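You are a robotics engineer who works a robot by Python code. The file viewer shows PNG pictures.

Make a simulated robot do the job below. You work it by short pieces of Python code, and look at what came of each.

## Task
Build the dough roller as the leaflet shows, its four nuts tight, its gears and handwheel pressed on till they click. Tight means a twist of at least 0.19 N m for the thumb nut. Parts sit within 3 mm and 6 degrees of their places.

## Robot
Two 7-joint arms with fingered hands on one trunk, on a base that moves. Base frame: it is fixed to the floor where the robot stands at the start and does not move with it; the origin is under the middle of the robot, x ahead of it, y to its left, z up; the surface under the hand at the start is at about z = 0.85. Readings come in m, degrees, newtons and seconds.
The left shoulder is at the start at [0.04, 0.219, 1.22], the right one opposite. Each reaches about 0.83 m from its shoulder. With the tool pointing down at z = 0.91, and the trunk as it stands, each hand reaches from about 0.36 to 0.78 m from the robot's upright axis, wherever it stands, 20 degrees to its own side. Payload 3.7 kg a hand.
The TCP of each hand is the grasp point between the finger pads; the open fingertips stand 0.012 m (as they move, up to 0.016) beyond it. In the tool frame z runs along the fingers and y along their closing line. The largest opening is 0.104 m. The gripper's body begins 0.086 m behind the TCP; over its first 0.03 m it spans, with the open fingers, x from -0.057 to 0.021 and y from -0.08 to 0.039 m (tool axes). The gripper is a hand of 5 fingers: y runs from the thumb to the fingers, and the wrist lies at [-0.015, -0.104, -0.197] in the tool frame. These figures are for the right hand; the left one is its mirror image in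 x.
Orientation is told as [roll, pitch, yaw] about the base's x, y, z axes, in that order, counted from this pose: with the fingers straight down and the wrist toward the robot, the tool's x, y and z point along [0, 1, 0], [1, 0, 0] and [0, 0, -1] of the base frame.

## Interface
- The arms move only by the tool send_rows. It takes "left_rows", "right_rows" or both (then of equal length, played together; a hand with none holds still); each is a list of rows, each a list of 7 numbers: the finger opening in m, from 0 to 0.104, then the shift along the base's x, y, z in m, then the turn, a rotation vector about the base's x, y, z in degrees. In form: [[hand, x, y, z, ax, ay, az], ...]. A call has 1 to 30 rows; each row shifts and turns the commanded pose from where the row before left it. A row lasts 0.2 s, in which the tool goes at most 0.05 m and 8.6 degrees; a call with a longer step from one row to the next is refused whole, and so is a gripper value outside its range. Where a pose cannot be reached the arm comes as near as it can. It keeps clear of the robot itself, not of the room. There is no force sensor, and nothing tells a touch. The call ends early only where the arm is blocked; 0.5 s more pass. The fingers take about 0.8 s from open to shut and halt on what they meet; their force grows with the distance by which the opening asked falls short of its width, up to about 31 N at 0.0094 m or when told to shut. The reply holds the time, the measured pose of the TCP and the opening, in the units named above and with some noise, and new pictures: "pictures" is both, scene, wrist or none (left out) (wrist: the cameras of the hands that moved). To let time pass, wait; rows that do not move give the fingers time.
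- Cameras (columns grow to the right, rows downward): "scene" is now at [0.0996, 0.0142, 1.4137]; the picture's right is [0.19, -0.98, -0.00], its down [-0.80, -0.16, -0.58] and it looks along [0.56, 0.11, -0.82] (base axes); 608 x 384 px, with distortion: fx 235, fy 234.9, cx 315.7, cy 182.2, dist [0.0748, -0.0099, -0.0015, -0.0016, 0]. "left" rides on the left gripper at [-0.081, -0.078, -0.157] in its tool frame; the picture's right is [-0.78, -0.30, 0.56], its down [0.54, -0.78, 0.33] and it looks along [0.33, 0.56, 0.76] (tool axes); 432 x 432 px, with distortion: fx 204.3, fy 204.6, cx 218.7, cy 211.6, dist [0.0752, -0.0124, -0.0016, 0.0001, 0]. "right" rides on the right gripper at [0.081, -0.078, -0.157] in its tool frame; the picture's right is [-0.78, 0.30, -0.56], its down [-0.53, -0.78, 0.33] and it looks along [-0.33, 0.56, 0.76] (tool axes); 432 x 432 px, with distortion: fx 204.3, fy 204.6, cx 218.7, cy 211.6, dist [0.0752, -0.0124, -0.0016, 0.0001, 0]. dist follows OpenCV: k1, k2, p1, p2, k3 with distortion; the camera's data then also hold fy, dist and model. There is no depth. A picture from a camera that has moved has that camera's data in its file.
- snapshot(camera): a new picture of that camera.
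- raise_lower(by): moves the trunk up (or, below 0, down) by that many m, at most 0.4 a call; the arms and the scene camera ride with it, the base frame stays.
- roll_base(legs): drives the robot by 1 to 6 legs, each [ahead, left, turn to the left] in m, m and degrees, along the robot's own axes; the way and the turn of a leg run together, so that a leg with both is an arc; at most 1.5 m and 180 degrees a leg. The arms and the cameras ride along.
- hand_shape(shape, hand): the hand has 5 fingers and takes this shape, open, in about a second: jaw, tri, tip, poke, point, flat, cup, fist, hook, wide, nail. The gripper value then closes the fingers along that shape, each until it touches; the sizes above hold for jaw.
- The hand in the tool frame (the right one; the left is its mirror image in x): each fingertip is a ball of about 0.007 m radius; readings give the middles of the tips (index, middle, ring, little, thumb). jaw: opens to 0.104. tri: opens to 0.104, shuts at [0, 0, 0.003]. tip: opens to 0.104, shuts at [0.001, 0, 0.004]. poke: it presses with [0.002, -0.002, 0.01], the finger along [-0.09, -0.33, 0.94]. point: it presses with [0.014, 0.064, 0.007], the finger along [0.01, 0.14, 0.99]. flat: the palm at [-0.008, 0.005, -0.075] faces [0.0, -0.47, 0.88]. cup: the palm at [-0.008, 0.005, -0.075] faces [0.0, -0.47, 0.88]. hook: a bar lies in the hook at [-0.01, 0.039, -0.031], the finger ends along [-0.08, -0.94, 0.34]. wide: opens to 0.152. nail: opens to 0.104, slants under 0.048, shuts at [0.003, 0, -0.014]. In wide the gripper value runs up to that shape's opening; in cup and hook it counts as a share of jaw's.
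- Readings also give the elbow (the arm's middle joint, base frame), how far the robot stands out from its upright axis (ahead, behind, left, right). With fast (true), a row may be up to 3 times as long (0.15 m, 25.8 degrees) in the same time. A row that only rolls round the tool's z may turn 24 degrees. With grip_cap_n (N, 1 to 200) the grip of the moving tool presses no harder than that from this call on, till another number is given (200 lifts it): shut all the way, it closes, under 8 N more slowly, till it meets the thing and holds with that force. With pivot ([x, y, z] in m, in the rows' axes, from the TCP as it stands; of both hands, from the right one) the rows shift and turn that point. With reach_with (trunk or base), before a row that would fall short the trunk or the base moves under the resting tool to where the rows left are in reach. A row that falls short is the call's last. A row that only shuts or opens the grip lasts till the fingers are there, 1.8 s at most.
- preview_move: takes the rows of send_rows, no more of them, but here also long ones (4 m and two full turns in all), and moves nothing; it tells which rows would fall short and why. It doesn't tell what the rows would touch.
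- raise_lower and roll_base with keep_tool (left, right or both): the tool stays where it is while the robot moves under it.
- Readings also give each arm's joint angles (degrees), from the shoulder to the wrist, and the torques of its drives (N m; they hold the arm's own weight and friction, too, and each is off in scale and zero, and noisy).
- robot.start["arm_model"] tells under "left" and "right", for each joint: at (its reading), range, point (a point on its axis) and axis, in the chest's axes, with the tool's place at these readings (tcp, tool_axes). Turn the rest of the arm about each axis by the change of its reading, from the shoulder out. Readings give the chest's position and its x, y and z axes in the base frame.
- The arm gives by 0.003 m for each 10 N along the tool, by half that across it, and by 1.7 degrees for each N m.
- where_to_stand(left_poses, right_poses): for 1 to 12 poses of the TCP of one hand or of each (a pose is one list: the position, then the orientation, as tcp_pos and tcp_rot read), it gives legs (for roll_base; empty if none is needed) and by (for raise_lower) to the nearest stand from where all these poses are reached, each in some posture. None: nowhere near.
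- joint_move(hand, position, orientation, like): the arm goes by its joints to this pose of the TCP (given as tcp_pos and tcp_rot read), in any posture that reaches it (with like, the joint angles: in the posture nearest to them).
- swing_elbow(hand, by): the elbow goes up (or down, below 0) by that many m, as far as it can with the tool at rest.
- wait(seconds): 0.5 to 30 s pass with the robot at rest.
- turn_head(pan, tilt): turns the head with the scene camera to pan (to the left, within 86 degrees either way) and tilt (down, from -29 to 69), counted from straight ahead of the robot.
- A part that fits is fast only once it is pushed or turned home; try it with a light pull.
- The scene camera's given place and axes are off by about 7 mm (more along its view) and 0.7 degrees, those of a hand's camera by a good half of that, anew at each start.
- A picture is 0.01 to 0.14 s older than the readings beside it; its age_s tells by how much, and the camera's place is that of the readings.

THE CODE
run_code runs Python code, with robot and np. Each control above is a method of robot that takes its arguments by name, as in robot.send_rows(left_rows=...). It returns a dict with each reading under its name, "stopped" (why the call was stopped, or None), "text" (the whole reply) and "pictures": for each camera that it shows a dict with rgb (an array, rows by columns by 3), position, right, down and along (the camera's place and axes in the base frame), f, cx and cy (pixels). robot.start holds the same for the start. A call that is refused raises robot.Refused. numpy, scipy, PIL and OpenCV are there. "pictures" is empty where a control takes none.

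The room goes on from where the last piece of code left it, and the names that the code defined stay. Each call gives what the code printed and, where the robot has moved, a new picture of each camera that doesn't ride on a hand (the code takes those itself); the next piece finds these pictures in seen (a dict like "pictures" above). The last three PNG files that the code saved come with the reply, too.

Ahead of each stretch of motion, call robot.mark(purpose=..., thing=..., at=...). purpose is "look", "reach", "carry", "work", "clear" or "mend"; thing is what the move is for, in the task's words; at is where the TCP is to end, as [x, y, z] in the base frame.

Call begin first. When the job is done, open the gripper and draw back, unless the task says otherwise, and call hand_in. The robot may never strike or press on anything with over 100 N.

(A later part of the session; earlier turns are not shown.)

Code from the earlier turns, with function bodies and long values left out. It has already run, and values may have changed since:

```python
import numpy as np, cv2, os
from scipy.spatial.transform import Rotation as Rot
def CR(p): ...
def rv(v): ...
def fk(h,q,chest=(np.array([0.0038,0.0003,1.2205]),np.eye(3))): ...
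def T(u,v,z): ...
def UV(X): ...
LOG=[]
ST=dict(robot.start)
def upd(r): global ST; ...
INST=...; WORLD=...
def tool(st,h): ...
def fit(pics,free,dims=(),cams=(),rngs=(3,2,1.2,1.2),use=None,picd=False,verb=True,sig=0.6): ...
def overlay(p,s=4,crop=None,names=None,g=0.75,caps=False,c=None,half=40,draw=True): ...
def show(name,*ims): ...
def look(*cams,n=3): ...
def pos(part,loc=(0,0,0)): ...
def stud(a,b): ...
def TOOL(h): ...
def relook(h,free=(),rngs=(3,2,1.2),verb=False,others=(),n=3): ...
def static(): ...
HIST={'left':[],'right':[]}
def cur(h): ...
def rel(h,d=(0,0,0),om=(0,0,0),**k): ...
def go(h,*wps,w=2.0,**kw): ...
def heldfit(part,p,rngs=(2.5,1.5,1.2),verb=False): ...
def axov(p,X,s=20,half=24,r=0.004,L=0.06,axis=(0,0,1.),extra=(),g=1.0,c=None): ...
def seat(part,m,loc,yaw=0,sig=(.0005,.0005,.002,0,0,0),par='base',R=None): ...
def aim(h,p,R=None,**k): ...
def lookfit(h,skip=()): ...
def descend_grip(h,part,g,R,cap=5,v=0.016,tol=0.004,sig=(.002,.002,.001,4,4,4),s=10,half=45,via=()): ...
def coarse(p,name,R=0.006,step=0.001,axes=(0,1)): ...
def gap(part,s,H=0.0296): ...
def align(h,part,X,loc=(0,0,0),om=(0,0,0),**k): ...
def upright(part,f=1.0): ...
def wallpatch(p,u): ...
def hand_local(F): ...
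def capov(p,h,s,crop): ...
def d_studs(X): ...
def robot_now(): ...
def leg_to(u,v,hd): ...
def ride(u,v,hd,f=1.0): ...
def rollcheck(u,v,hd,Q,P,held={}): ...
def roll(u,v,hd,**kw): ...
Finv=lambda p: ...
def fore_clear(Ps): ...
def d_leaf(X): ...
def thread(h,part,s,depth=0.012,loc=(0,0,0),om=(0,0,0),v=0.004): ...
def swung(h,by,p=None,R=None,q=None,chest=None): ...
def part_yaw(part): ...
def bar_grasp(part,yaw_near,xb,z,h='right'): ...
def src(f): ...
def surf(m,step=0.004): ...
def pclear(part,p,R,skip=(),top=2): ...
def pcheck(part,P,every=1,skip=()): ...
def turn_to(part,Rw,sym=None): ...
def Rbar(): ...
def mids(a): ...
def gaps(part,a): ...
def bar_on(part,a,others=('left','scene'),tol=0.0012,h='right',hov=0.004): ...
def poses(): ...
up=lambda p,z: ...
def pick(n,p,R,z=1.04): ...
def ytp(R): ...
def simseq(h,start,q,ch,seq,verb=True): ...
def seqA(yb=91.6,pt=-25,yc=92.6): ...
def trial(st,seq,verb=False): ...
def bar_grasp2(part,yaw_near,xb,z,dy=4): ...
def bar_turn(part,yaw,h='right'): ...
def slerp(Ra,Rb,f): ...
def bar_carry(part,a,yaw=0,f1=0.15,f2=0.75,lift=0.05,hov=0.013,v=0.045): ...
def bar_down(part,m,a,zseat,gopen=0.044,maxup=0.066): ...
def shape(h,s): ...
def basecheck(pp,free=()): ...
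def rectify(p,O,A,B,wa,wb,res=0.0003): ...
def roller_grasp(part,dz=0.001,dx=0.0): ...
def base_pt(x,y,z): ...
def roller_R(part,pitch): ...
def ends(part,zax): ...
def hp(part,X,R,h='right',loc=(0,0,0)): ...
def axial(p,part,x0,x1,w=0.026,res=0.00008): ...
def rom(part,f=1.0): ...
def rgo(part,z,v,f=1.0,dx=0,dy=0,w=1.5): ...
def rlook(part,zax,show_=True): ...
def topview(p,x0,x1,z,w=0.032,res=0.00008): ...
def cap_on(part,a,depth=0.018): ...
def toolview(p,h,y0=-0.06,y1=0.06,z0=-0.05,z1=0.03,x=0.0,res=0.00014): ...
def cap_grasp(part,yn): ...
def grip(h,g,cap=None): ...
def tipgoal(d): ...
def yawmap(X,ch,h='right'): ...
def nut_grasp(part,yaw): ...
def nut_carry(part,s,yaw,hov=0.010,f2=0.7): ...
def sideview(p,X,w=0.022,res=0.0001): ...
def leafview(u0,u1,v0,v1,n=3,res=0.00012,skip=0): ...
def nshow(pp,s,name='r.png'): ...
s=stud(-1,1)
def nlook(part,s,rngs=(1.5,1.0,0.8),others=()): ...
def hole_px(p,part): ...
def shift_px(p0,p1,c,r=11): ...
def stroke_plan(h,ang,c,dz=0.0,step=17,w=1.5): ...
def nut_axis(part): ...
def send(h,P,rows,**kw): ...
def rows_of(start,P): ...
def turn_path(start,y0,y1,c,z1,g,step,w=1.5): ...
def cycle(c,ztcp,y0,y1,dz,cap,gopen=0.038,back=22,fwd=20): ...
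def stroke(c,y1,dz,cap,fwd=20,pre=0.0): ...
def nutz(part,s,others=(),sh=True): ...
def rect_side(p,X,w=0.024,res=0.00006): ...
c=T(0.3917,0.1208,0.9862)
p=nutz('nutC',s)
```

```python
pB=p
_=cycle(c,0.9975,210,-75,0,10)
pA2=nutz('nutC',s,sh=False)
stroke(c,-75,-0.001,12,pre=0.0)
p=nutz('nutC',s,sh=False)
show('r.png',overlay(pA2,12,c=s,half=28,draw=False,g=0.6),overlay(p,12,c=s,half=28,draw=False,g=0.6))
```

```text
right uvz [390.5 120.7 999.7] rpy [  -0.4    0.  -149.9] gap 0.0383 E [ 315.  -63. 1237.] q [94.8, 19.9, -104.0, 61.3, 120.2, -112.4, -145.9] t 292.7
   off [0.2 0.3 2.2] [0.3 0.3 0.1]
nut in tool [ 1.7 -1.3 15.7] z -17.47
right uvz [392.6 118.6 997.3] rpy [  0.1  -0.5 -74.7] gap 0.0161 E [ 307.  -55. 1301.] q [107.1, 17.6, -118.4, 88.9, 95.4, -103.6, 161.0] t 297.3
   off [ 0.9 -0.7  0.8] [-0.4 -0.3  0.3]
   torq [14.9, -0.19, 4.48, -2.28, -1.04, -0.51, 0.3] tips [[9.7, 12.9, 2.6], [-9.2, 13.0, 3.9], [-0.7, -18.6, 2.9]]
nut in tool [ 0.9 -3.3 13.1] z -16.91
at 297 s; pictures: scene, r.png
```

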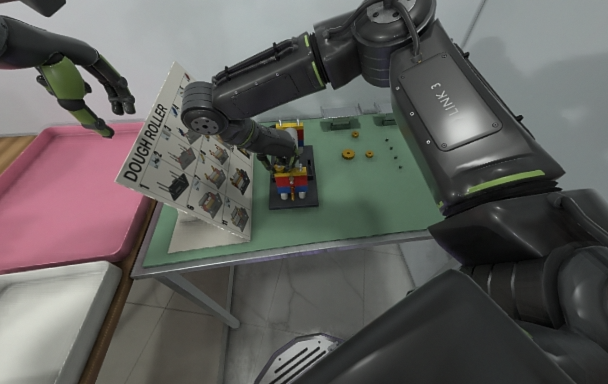

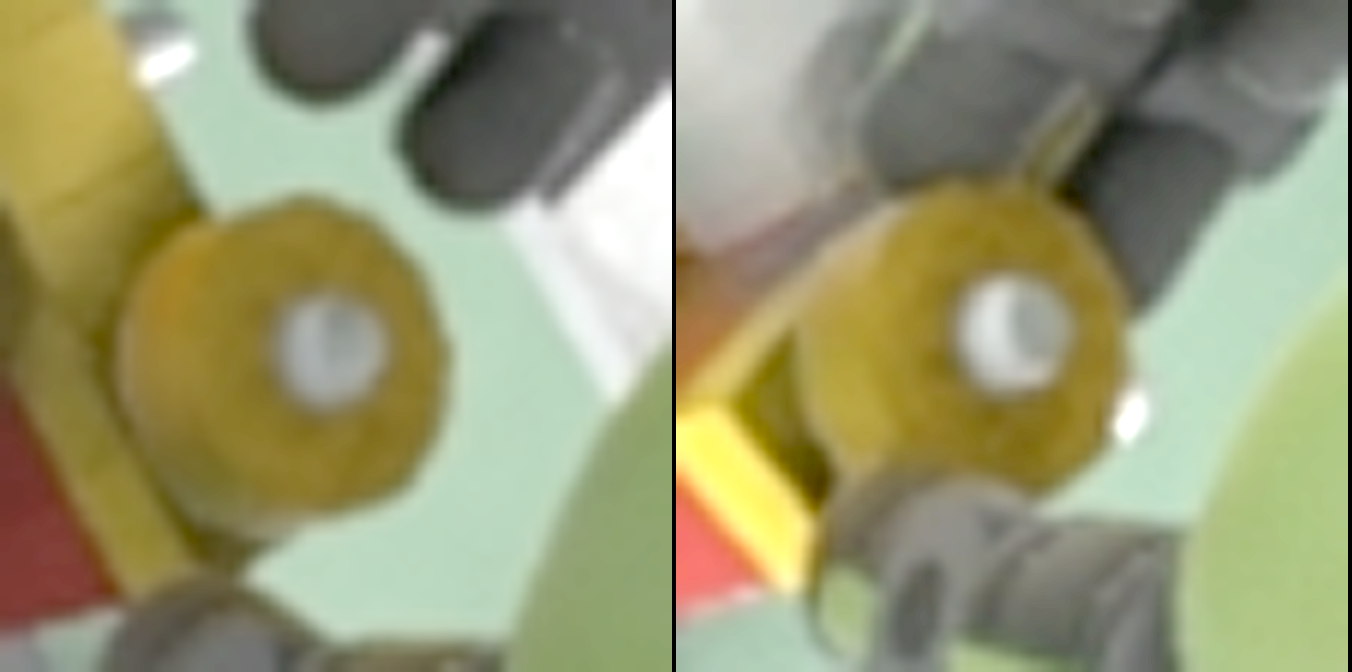

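```python
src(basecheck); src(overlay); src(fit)
p=nutz('nutC',s,sh=False)
show('r.png',overlay(pB,2.2,g=0.7),overlay(p,2.2,g=0.7))
show('r2.png',overlay(pB,14,c=s,half=30,g=0.7),overlay(p,14,c=s,half=30,g=0.7))
print(p.get('d'),pB.get('d'))
```

```text
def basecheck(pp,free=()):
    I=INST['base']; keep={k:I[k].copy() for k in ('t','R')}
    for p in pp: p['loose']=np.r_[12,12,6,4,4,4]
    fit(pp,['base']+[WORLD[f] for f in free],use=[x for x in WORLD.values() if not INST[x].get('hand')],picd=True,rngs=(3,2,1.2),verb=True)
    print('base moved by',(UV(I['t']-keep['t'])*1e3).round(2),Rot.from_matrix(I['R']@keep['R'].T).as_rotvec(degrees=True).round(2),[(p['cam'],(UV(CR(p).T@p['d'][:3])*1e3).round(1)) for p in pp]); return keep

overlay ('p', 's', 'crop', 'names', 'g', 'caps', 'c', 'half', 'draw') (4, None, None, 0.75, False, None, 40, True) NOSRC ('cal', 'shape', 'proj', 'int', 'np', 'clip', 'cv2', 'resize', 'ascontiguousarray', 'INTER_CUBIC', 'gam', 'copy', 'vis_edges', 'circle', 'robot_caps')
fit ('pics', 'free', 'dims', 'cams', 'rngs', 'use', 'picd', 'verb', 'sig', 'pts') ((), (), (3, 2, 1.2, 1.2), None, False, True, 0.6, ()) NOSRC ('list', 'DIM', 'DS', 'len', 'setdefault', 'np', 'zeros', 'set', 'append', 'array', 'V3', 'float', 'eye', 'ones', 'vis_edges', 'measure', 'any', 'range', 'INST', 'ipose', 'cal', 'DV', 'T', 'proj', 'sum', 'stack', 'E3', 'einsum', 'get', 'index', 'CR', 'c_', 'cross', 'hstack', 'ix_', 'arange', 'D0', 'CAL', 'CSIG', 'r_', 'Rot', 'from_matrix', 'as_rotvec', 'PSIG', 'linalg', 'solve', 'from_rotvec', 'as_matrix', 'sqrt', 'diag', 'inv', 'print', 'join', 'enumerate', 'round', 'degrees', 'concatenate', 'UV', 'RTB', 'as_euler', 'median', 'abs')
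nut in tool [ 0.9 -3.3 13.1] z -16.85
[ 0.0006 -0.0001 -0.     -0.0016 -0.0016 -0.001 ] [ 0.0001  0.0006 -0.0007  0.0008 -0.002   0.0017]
at 297 s; pictures: r.png, r2.png
```

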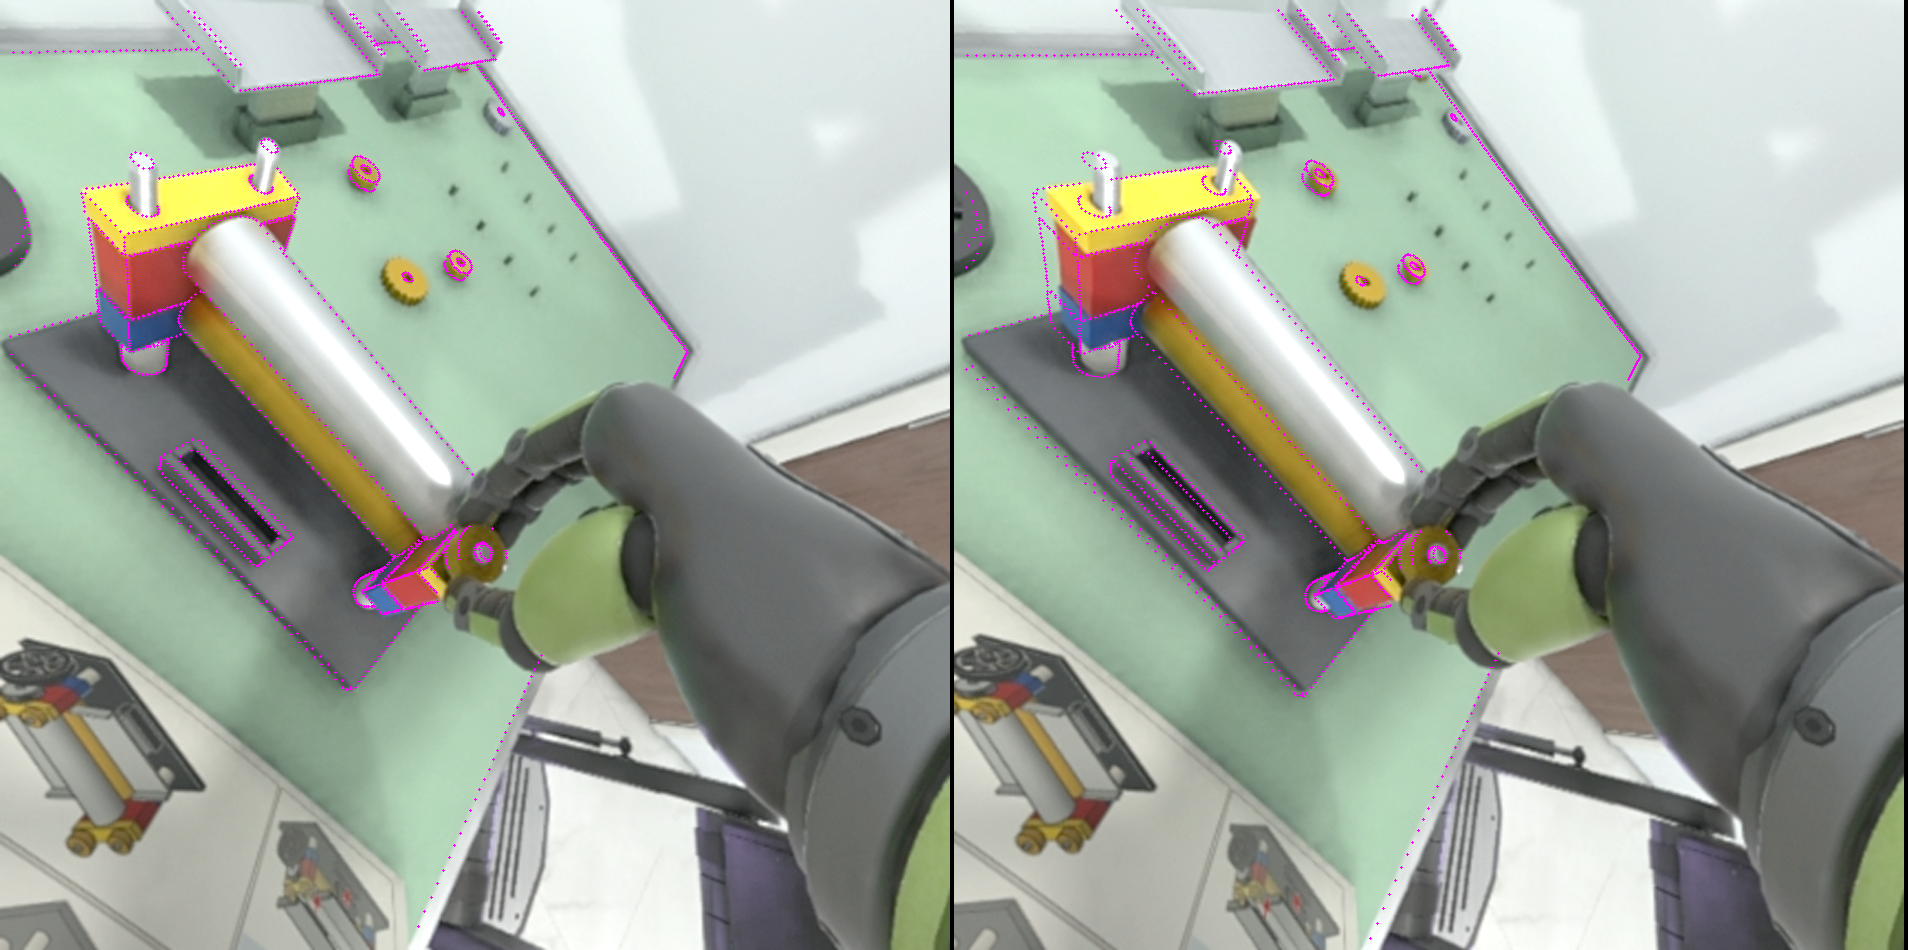

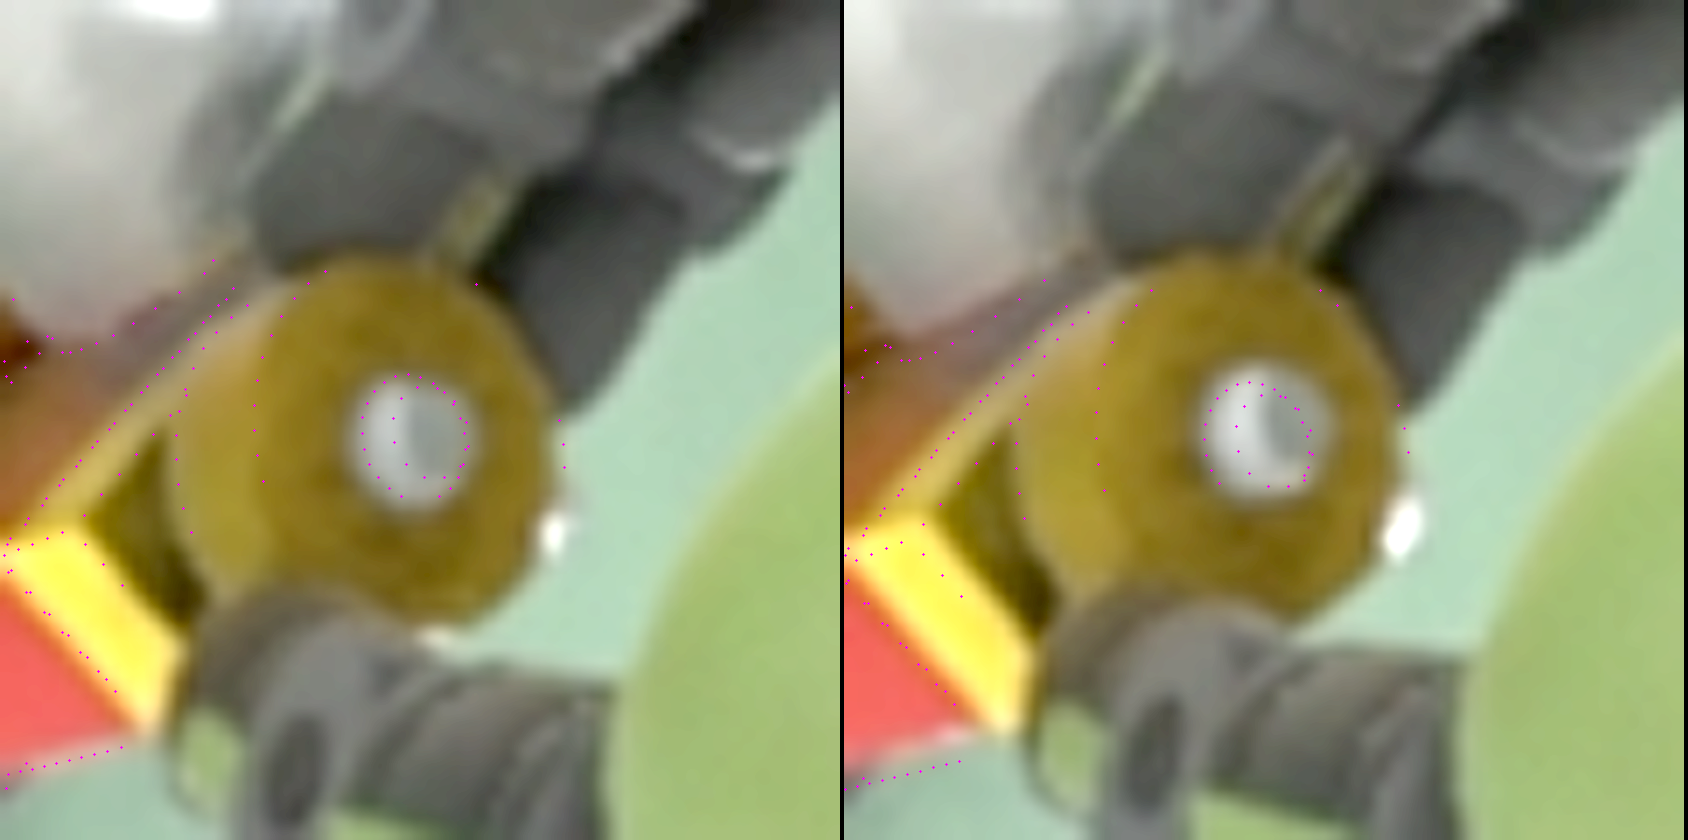

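```python
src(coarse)
pl=look('left'); ps_=look('scene')
I=INST['base']; print({k:v for k,v in I.items()})
keep0={k:I[k].copy() for k in ('t','R')}
# start from a guess: turned -1.5 deg about the stud
Rz=rv([0,0,-1.5]); I['t']=s+Rz@(I['t']-s); I['R']=Rz@I['R']; I['t0']=I['t'].copy(); I['R0']=I['R'].copy()
p['d']=np.zeros(6)
k=basecheck([p,pl],free=['nutC'])
print('total',(UV(I['t']-keep0['t'])*1e3).round(2),Rot.from_matrix(I['R']@keep0['R'].T).as_rotvec(degrees=True).round(2),'stud',(UV(stud(-1,1)-s)*1e3).round(2), 'nut z',(pos('nutC')-stud(-1,1))[2]*1e3)
show('r.png',overlay(p,2.2,g=0.7),overlay(pl,2.2,g=0.7))
```

```text
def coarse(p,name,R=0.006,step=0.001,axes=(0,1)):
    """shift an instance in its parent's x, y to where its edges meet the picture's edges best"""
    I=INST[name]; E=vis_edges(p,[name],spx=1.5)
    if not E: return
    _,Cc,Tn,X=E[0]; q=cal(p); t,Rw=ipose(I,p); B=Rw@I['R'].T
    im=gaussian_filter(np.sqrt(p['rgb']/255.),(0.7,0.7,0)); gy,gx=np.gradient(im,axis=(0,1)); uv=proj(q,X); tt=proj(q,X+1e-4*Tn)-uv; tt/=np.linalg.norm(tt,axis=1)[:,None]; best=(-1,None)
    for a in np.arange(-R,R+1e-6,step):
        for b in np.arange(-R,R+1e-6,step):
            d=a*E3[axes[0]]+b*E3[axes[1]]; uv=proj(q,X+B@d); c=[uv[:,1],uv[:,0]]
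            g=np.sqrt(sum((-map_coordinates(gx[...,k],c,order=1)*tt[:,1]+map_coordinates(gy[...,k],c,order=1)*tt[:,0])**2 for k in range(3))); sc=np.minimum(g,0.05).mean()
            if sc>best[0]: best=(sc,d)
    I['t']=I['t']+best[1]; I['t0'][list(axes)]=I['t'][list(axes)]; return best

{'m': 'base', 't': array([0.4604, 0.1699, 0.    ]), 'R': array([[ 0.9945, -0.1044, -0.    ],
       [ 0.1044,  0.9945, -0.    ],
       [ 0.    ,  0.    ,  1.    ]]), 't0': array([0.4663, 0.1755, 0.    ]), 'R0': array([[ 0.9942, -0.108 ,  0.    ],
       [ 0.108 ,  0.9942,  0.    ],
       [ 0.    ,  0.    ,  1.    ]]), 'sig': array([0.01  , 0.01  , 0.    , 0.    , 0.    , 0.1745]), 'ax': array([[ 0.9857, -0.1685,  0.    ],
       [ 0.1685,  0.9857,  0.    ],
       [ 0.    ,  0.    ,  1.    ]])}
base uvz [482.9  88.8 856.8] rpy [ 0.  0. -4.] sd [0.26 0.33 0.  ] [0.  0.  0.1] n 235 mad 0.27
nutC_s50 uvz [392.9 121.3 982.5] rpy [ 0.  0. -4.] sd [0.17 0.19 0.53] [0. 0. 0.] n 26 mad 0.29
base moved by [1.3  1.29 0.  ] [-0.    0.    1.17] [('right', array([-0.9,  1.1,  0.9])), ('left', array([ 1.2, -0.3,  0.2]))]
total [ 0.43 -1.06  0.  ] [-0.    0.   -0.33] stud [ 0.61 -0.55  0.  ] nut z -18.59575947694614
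at 297 s; pictures: r.png
```

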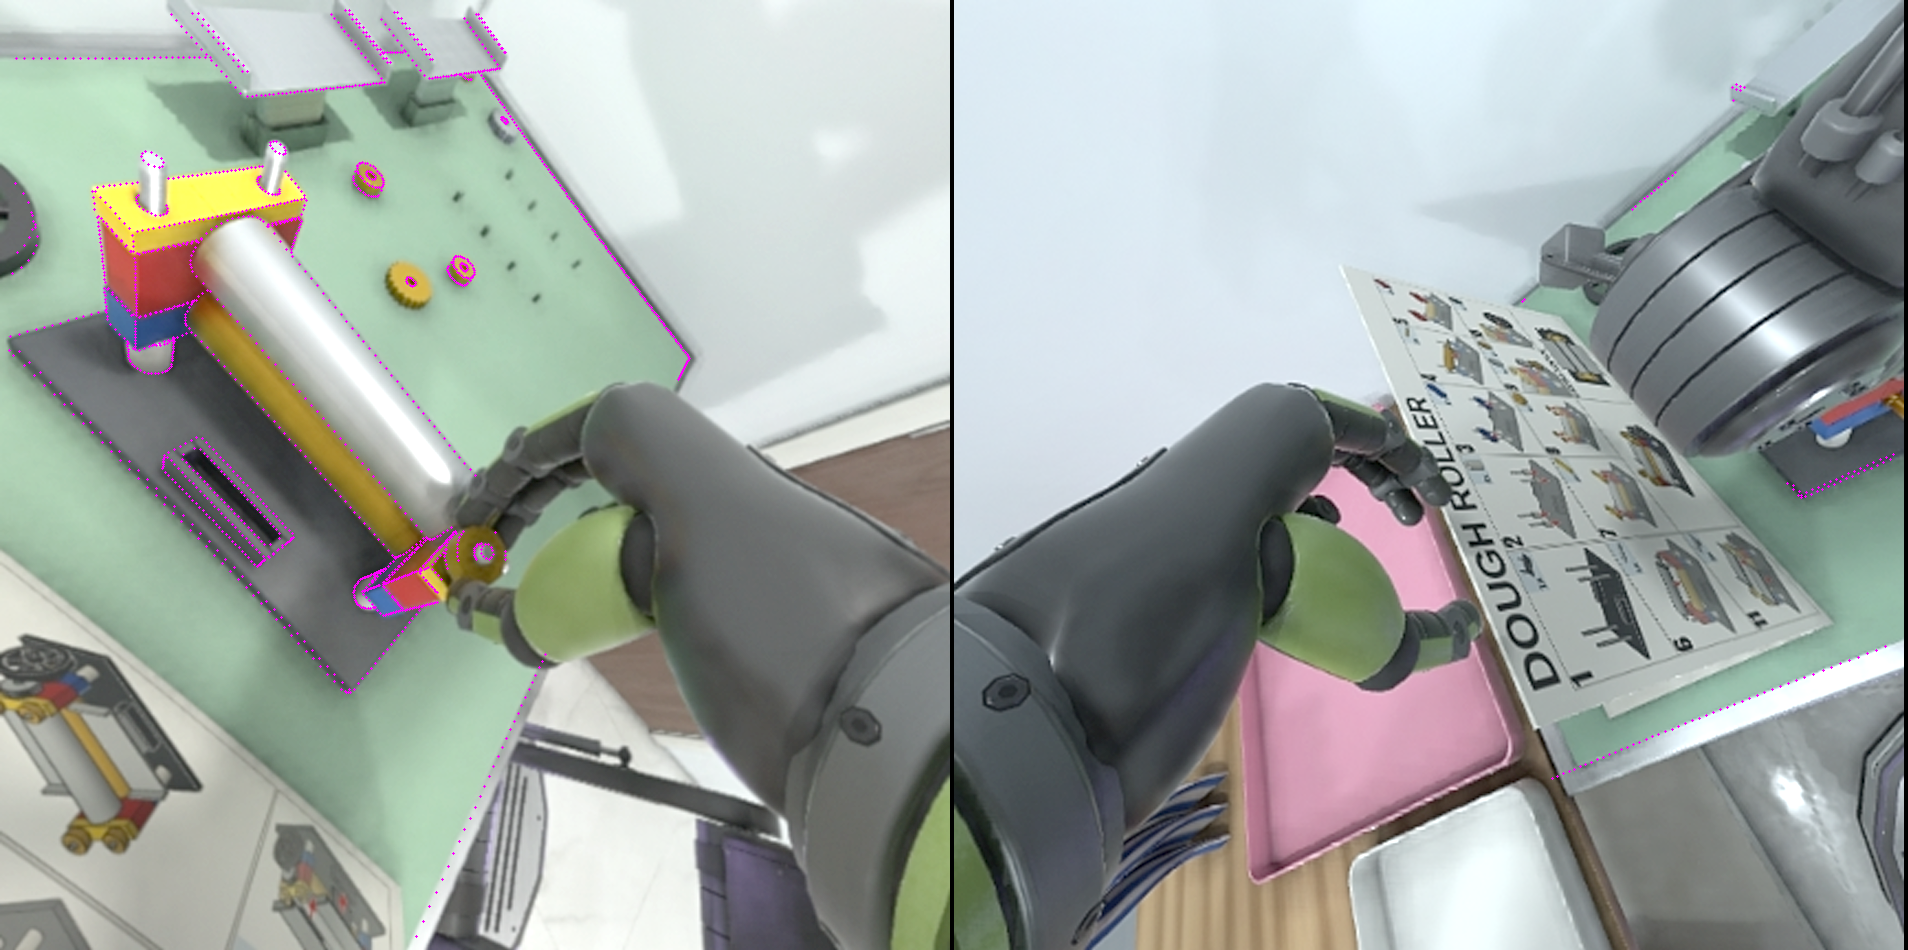

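```python
new={k:I[k].copy() for k in ('t','R')}
use=[x for x in WORLD.values() if not INST[x].get('hand')]
for q,name in ((pB,'before'),(p,'after')):
    for k_ in ('t','R'): I[k_]=keep0[k_].copy(); I[k_+'0']=keep0[k_].copy()
    q['loose']=np.r_[12,12,6,4,4,4]
    print(name); fit([q],['base',WORLD['nutC']],use=use,picd=True,rngs=(4,3,2,1.2,1.0),verb=True)
    print('   d',(UV(CR(q).T@q['d'][:3])*1e3).round(1),np.degrees(q['d'][3:]).round(2),'nut z',(pos('nutC')-stud(-1,1))[2]*1e3)
for k_ in ('t','R'): I[k_]=keep0[k_].copy(); I[k_+'0']=keep0[k_].copy()
fit([p],[WORLD['nutC']],use=use,picd=True,rngs=(4,3,2,1.2,1.0),verb=True); print('fixed base d',(UV(CR(p).T@p['d'][:3])*1e3).round(1),np.degrees(p['d'][3:]).round(2),'nut z',(pos('nutC')-stud(-1,1))[2]*1e3)
show('r.png',overlay(p,4,g=0.7))
```

```text
before
base uvz [482.4  90.1 856.8] rpy [ 0.  -0.  -3.8] sd [0.25 0.25 0.  ] [0.  0.  0.1] n 203 mad 0.27
nutC_s50 uvz [392.2 122.1 983.6] rpy [ 0.  -0.  -3.8] sd [0.16 0.19 0.49] [0. 0. 0.] n 31 mad 0.32
   d [-1.4  1.1  0.5] [ 0.16 -0.25  0.19] nut z -17.511831161434177
after
base uvz [483.2  89.8 856.8] rpy [-0.  0. -4.] sd [0.28 0.3  0.  ] [0.  0.  0.1] n 209 mad 0.27
nutC_s50 uvz [393.1 122.2 982.4] rpy [-0.  0. -4.] sd [0.17 0.2  0.48] [0. 0. 0.] n 29 mad 0.26
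   d [-0.6  2.2  0.9] [ 0.11 -0.37 -0.35] nut z -18.63201231950784
nutC_s50 uvz [392.3 121.8 982.2] rpy [ 0.  -0.  -3.7] sd [0.17 0.2  0.52] [0. 0. 0.] n 27 mad 0.28
fixed base d [-1.9  2.3  1. ] [ 0.24 -0.44 -0.49] nut z -18.849908229203848
at 297 s; pictures: r.png
```

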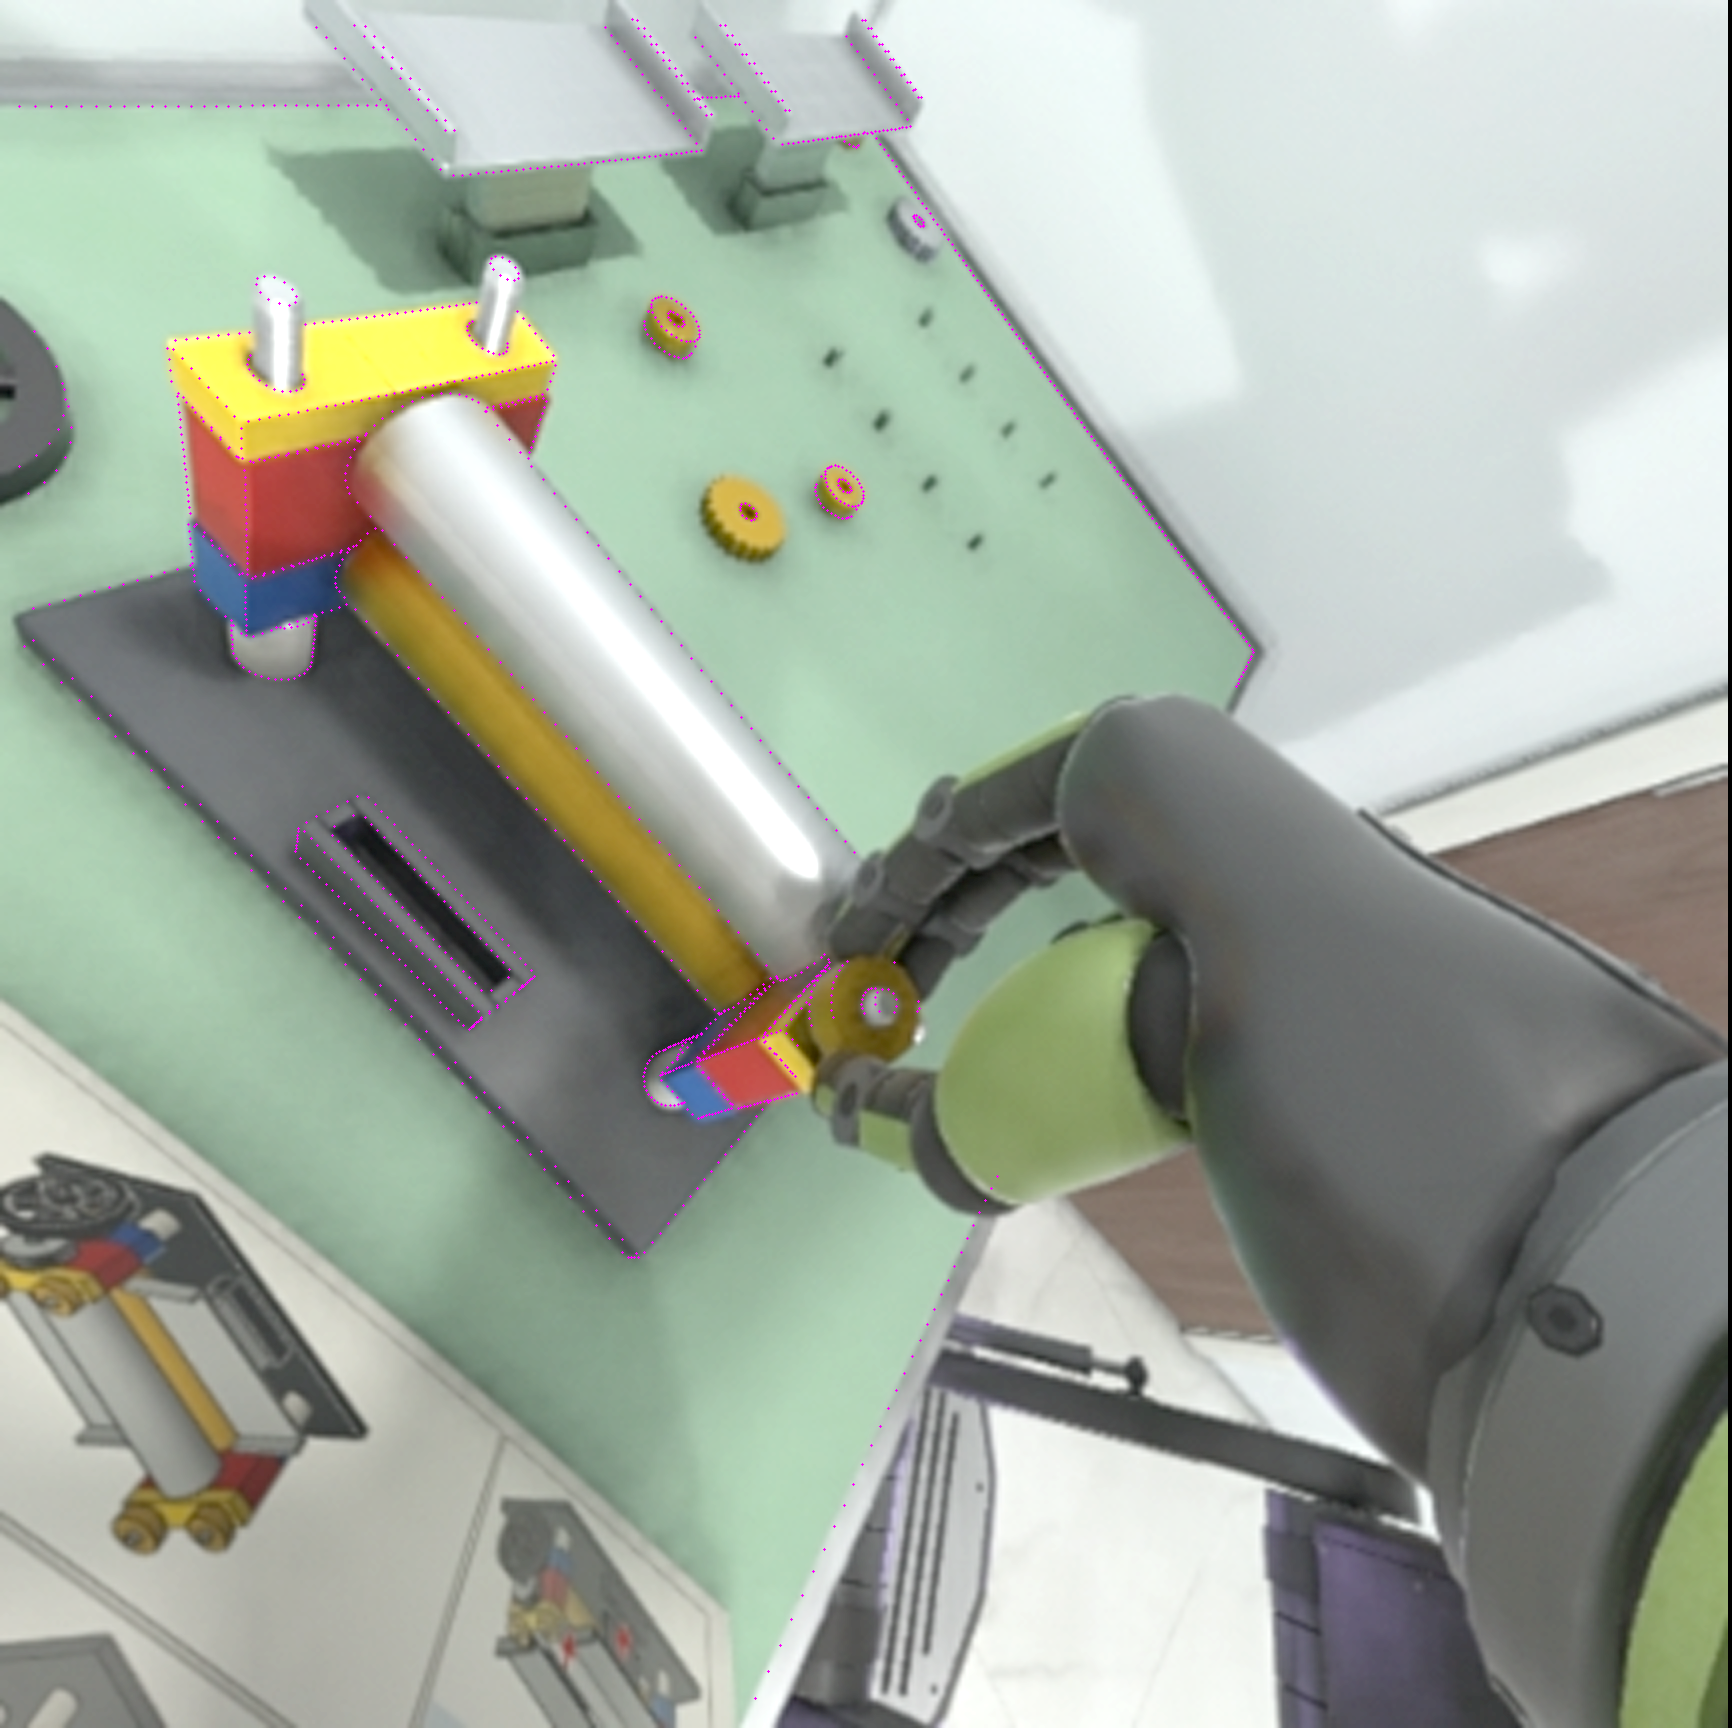

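```python
for k_ in ('t','R'): I[k_]=keep0[k_].copy(); I[k_+'0']=keep0[k_].copy()
def nutz(part,s,others=(),sh=True):
    pp=relook('right',[],rngs=(4,3,2,1.2),others=others); ps=pp if others else [pp]; p=ps[0]
    fit(ps,[WORLD[part]],use=[x for x in WORLD.values() if not INST[x].get('hand')],picd=True,rngs=(2,1.5,1.0,0.8),verb=False)
    a,B=TOOL('right'); print('nut in tool',(B.T@(pos(part)-a)*1e3).round(1),'z %.2f'%((pos(part)-s)[2]*1e3),'d',(UV(CR(p).T@p['d'][:3])*1e3).round(1))
    if sh: show('r.png',overlay(p,16,c=s,half=28,g=0.7),overlay(p,16,c=s,half=28,draw=False,g=0.6))
    return p
am=robot.start['arm_model']['right']; print(am)
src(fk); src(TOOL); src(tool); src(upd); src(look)
for st in LOG[-14:]: print(round(st['t'],1),np.round(st['right_tcp_rot'],2),st['right_joint torques'],np.round(st['right_joint angles'],1))
```

```text
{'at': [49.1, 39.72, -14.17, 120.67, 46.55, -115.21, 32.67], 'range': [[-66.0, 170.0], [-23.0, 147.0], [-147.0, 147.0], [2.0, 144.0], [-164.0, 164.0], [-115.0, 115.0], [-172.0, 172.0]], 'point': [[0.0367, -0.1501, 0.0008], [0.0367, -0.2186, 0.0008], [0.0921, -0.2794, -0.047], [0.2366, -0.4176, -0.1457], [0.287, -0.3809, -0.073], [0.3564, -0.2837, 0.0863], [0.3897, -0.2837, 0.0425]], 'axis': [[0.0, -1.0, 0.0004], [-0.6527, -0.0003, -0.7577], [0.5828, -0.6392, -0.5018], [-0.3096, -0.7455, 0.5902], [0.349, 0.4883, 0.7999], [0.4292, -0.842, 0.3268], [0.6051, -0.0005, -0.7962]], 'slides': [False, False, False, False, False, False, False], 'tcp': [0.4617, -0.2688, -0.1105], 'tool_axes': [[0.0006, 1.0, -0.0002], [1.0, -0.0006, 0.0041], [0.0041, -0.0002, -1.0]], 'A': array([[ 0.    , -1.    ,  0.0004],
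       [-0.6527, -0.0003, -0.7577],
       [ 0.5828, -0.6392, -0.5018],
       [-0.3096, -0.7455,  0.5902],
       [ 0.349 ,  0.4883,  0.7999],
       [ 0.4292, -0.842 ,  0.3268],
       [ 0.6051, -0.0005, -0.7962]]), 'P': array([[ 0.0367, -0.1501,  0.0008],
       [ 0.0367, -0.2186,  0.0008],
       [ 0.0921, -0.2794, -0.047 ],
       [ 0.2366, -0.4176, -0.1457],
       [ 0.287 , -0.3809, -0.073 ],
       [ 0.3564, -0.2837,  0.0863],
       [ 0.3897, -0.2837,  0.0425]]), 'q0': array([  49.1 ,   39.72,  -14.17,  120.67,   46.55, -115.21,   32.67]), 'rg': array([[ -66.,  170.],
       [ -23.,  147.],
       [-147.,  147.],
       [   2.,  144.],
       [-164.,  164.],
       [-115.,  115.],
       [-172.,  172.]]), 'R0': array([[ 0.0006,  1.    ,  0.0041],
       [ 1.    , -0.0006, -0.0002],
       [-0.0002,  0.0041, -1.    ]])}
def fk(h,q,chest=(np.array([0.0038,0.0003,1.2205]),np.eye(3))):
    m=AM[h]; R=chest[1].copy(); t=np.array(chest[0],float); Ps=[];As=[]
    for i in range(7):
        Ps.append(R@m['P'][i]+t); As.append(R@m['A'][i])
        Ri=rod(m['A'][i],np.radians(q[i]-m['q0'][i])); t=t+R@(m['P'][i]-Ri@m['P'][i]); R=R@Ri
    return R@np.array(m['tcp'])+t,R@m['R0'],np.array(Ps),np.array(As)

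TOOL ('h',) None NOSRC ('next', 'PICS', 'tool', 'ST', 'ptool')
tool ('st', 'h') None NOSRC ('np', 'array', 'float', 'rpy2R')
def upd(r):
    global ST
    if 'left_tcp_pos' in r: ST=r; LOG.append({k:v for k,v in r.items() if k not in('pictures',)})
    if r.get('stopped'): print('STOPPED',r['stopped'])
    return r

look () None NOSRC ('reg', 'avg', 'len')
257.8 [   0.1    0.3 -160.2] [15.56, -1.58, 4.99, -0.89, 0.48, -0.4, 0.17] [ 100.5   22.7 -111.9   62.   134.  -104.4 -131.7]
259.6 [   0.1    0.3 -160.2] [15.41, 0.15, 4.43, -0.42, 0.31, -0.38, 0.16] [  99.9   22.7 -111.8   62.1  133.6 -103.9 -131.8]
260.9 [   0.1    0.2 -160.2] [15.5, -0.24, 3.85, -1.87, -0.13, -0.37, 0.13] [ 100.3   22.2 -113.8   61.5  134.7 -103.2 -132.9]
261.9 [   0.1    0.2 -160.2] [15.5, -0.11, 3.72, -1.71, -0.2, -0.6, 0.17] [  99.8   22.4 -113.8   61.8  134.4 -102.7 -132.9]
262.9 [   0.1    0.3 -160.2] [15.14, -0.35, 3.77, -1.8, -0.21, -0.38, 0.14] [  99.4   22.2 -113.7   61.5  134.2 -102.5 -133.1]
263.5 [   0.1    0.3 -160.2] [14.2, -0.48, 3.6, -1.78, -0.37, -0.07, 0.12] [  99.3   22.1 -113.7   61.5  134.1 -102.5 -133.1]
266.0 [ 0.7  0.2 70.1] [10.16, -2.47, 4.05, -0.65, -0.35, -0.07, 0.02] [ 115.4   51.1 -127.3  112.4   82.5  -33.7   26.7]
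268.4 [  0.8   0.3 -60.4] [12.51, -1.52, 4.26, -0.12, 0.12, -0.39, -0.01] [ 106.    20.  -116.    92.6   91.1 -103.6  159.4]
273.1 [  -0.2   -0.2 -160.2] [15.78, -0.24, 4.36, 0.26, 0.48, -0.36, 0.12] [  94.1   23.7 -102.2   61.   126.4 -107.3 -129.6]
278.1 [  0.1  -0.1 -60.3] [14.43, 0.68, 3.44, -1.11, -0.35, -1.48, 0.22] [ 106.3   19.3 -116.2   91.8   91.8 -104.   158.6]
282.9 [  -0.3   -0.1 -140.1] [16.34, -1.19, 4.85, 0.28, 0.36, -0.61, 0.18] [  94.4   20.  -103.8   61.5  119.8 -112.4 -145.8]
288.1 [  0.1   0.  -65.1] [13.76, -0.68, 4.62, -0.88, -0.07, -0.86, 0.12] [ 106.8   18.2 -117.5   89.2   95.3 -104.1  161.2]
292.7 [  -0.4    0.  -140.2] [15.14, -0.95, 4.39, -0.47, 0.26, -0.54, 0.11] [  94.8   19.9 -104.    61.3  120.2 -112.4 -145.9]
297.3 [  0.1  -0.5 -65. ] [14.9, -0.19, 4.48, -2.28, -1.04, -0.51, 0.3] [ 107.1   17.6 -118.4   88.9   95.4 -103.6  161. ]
at 297 s; pictures: none, as the robot has not moved
```

```python
c=T(0.3913,0.1212,0.9862)
_=cycle(c,0.9970,210,-75,0,10)
pA3=nutz('nutC',s,sh=False)
stroke(c,0,-0.0004,10,pre=0.0)
p=nutz('nutC',s,sh=False)
show('r.png',overlay(pA3,12,c=s,half=28,draw=False,g=0.6),overlay(p,12,c=s,half=28,draw=False,g=0.6))
show('r2.png',overlay(p,3,g=0.7))
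```

```text
right uvz [390.5 120.3 998.3] rpy [  -0.3    0.  -149.9] gap 0.0369 E [ 318.  -63. 1242.] q [94.3, 19.9, -104.0, 61.5, 119.9, -112.1, -145.8] t 302.1
   off [ 0.6 -0.5  1.3] [0.2 0.2 0.1]
nut in tool [ 1.3 -2.1 15.5] z -18.57 d [-0.1  0.5 -0. ]
right uvz [393.7 127.4 999.7] rpy [ 0.8 -0.4  0.6] gap 0.0137 E [ 298. -174. 1299.] q [109.2, 38.6, -117.5, 118.9, 57.8, -77.2, 108.3] t 306.1
   off [1.  6.6 3.1] [ 0.9 -0.3  0.6]
   torq [11.89, 1.18, 2.43, -0.6, -0.01, -2.51, -0.14] tips [[8.3, 8.1, 2.8], [-7.8, 15.5, 5.3], [3.1, -16.7, 3.3]]
nut in tool [-6.3 -0.9 14.8] z -17.87 d [ 0.   0.1 -0.5]
at 306 s; pictures: scene, r.png, r2.png
```

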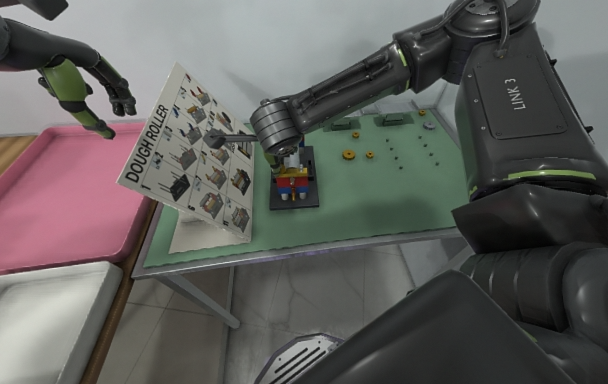

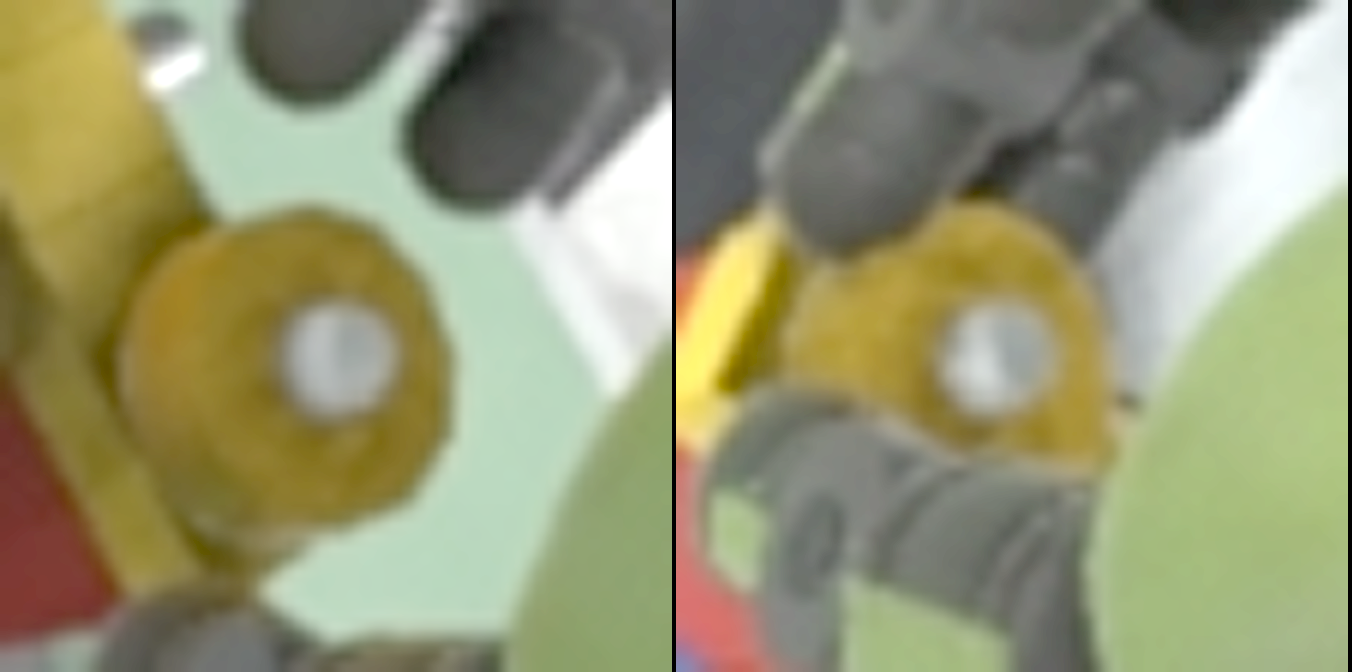

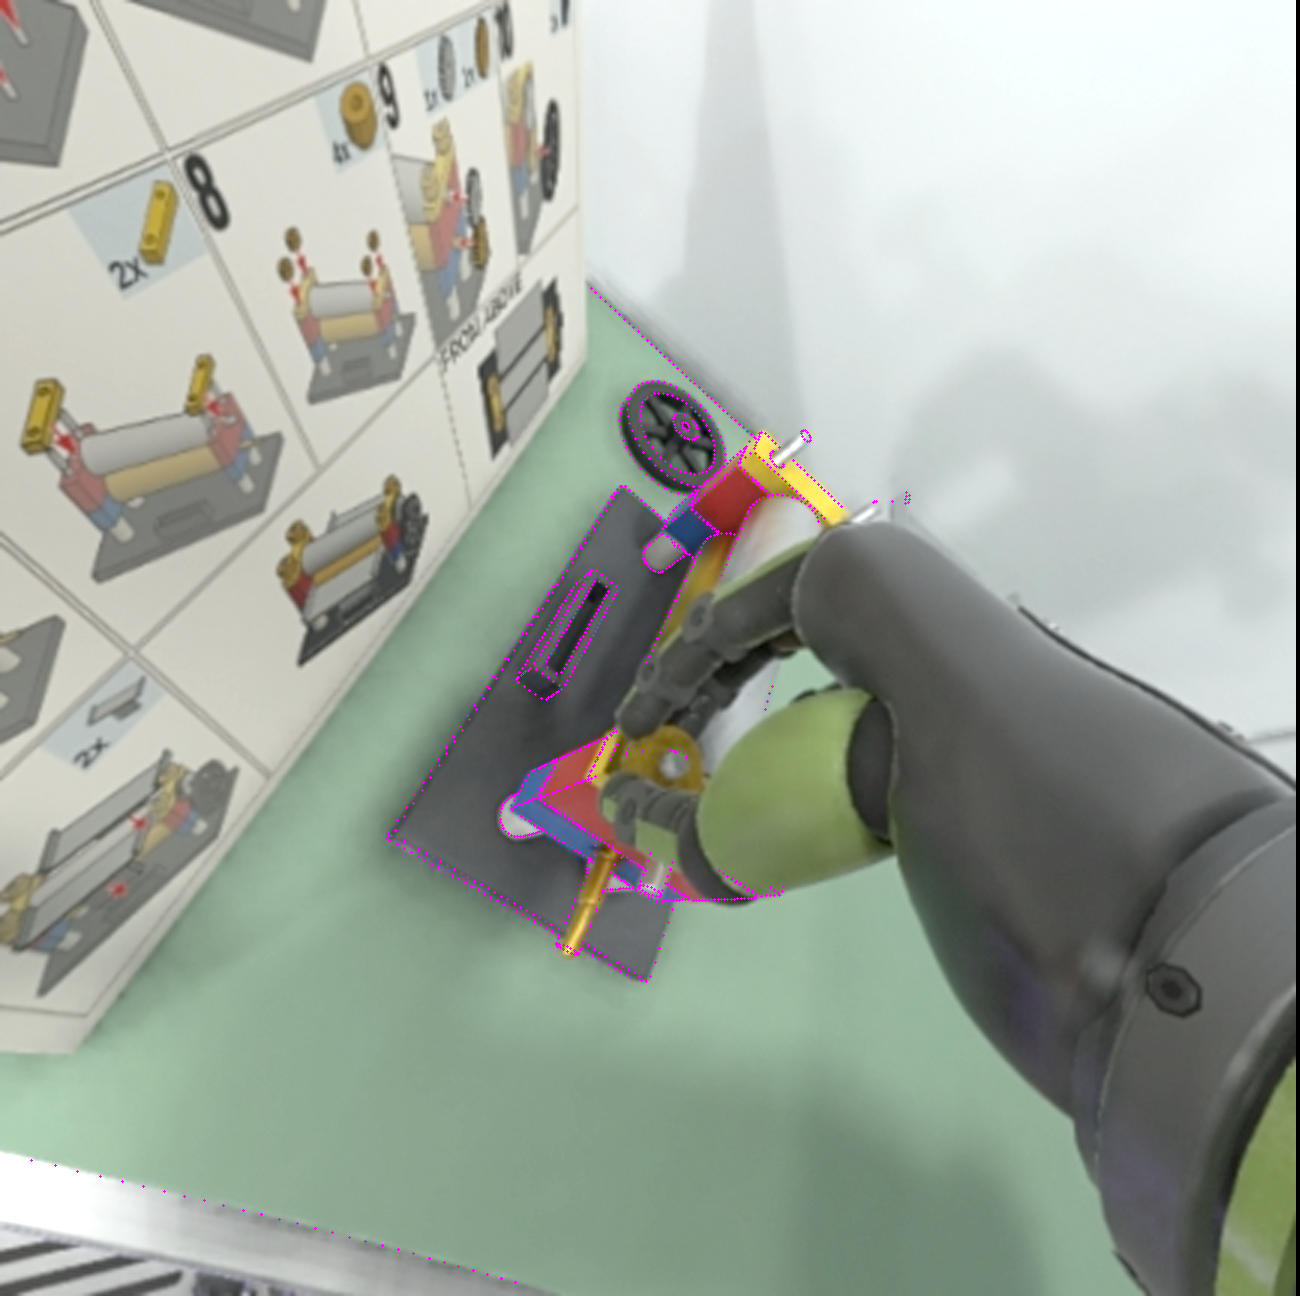

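```python
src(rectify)
grip('right',0.038)
p0_=nutz('nutC',s,sh=True)
```

```text
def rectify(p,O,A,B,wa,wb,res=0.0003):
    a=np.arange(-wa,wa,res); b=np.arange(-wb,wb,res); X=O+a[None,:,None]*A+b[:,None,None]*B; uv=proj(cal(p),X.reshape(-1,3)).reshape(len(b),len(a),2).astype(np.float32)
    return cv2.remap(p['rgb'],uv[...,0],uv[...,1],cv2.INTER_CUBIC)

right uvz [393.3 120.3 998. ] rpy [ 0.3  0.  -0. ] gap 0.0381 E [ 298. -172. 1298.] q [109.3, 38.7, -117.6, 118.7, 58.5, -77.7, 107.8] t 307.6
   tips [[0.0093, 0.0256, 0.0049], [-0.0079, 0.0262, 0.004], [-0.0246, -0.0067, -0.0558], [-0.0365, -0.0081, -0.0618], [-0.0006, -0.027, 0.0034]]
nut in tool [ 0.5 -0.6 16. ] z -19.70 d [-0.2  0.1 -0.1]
at 308 s; pictures: scene, r.png
```

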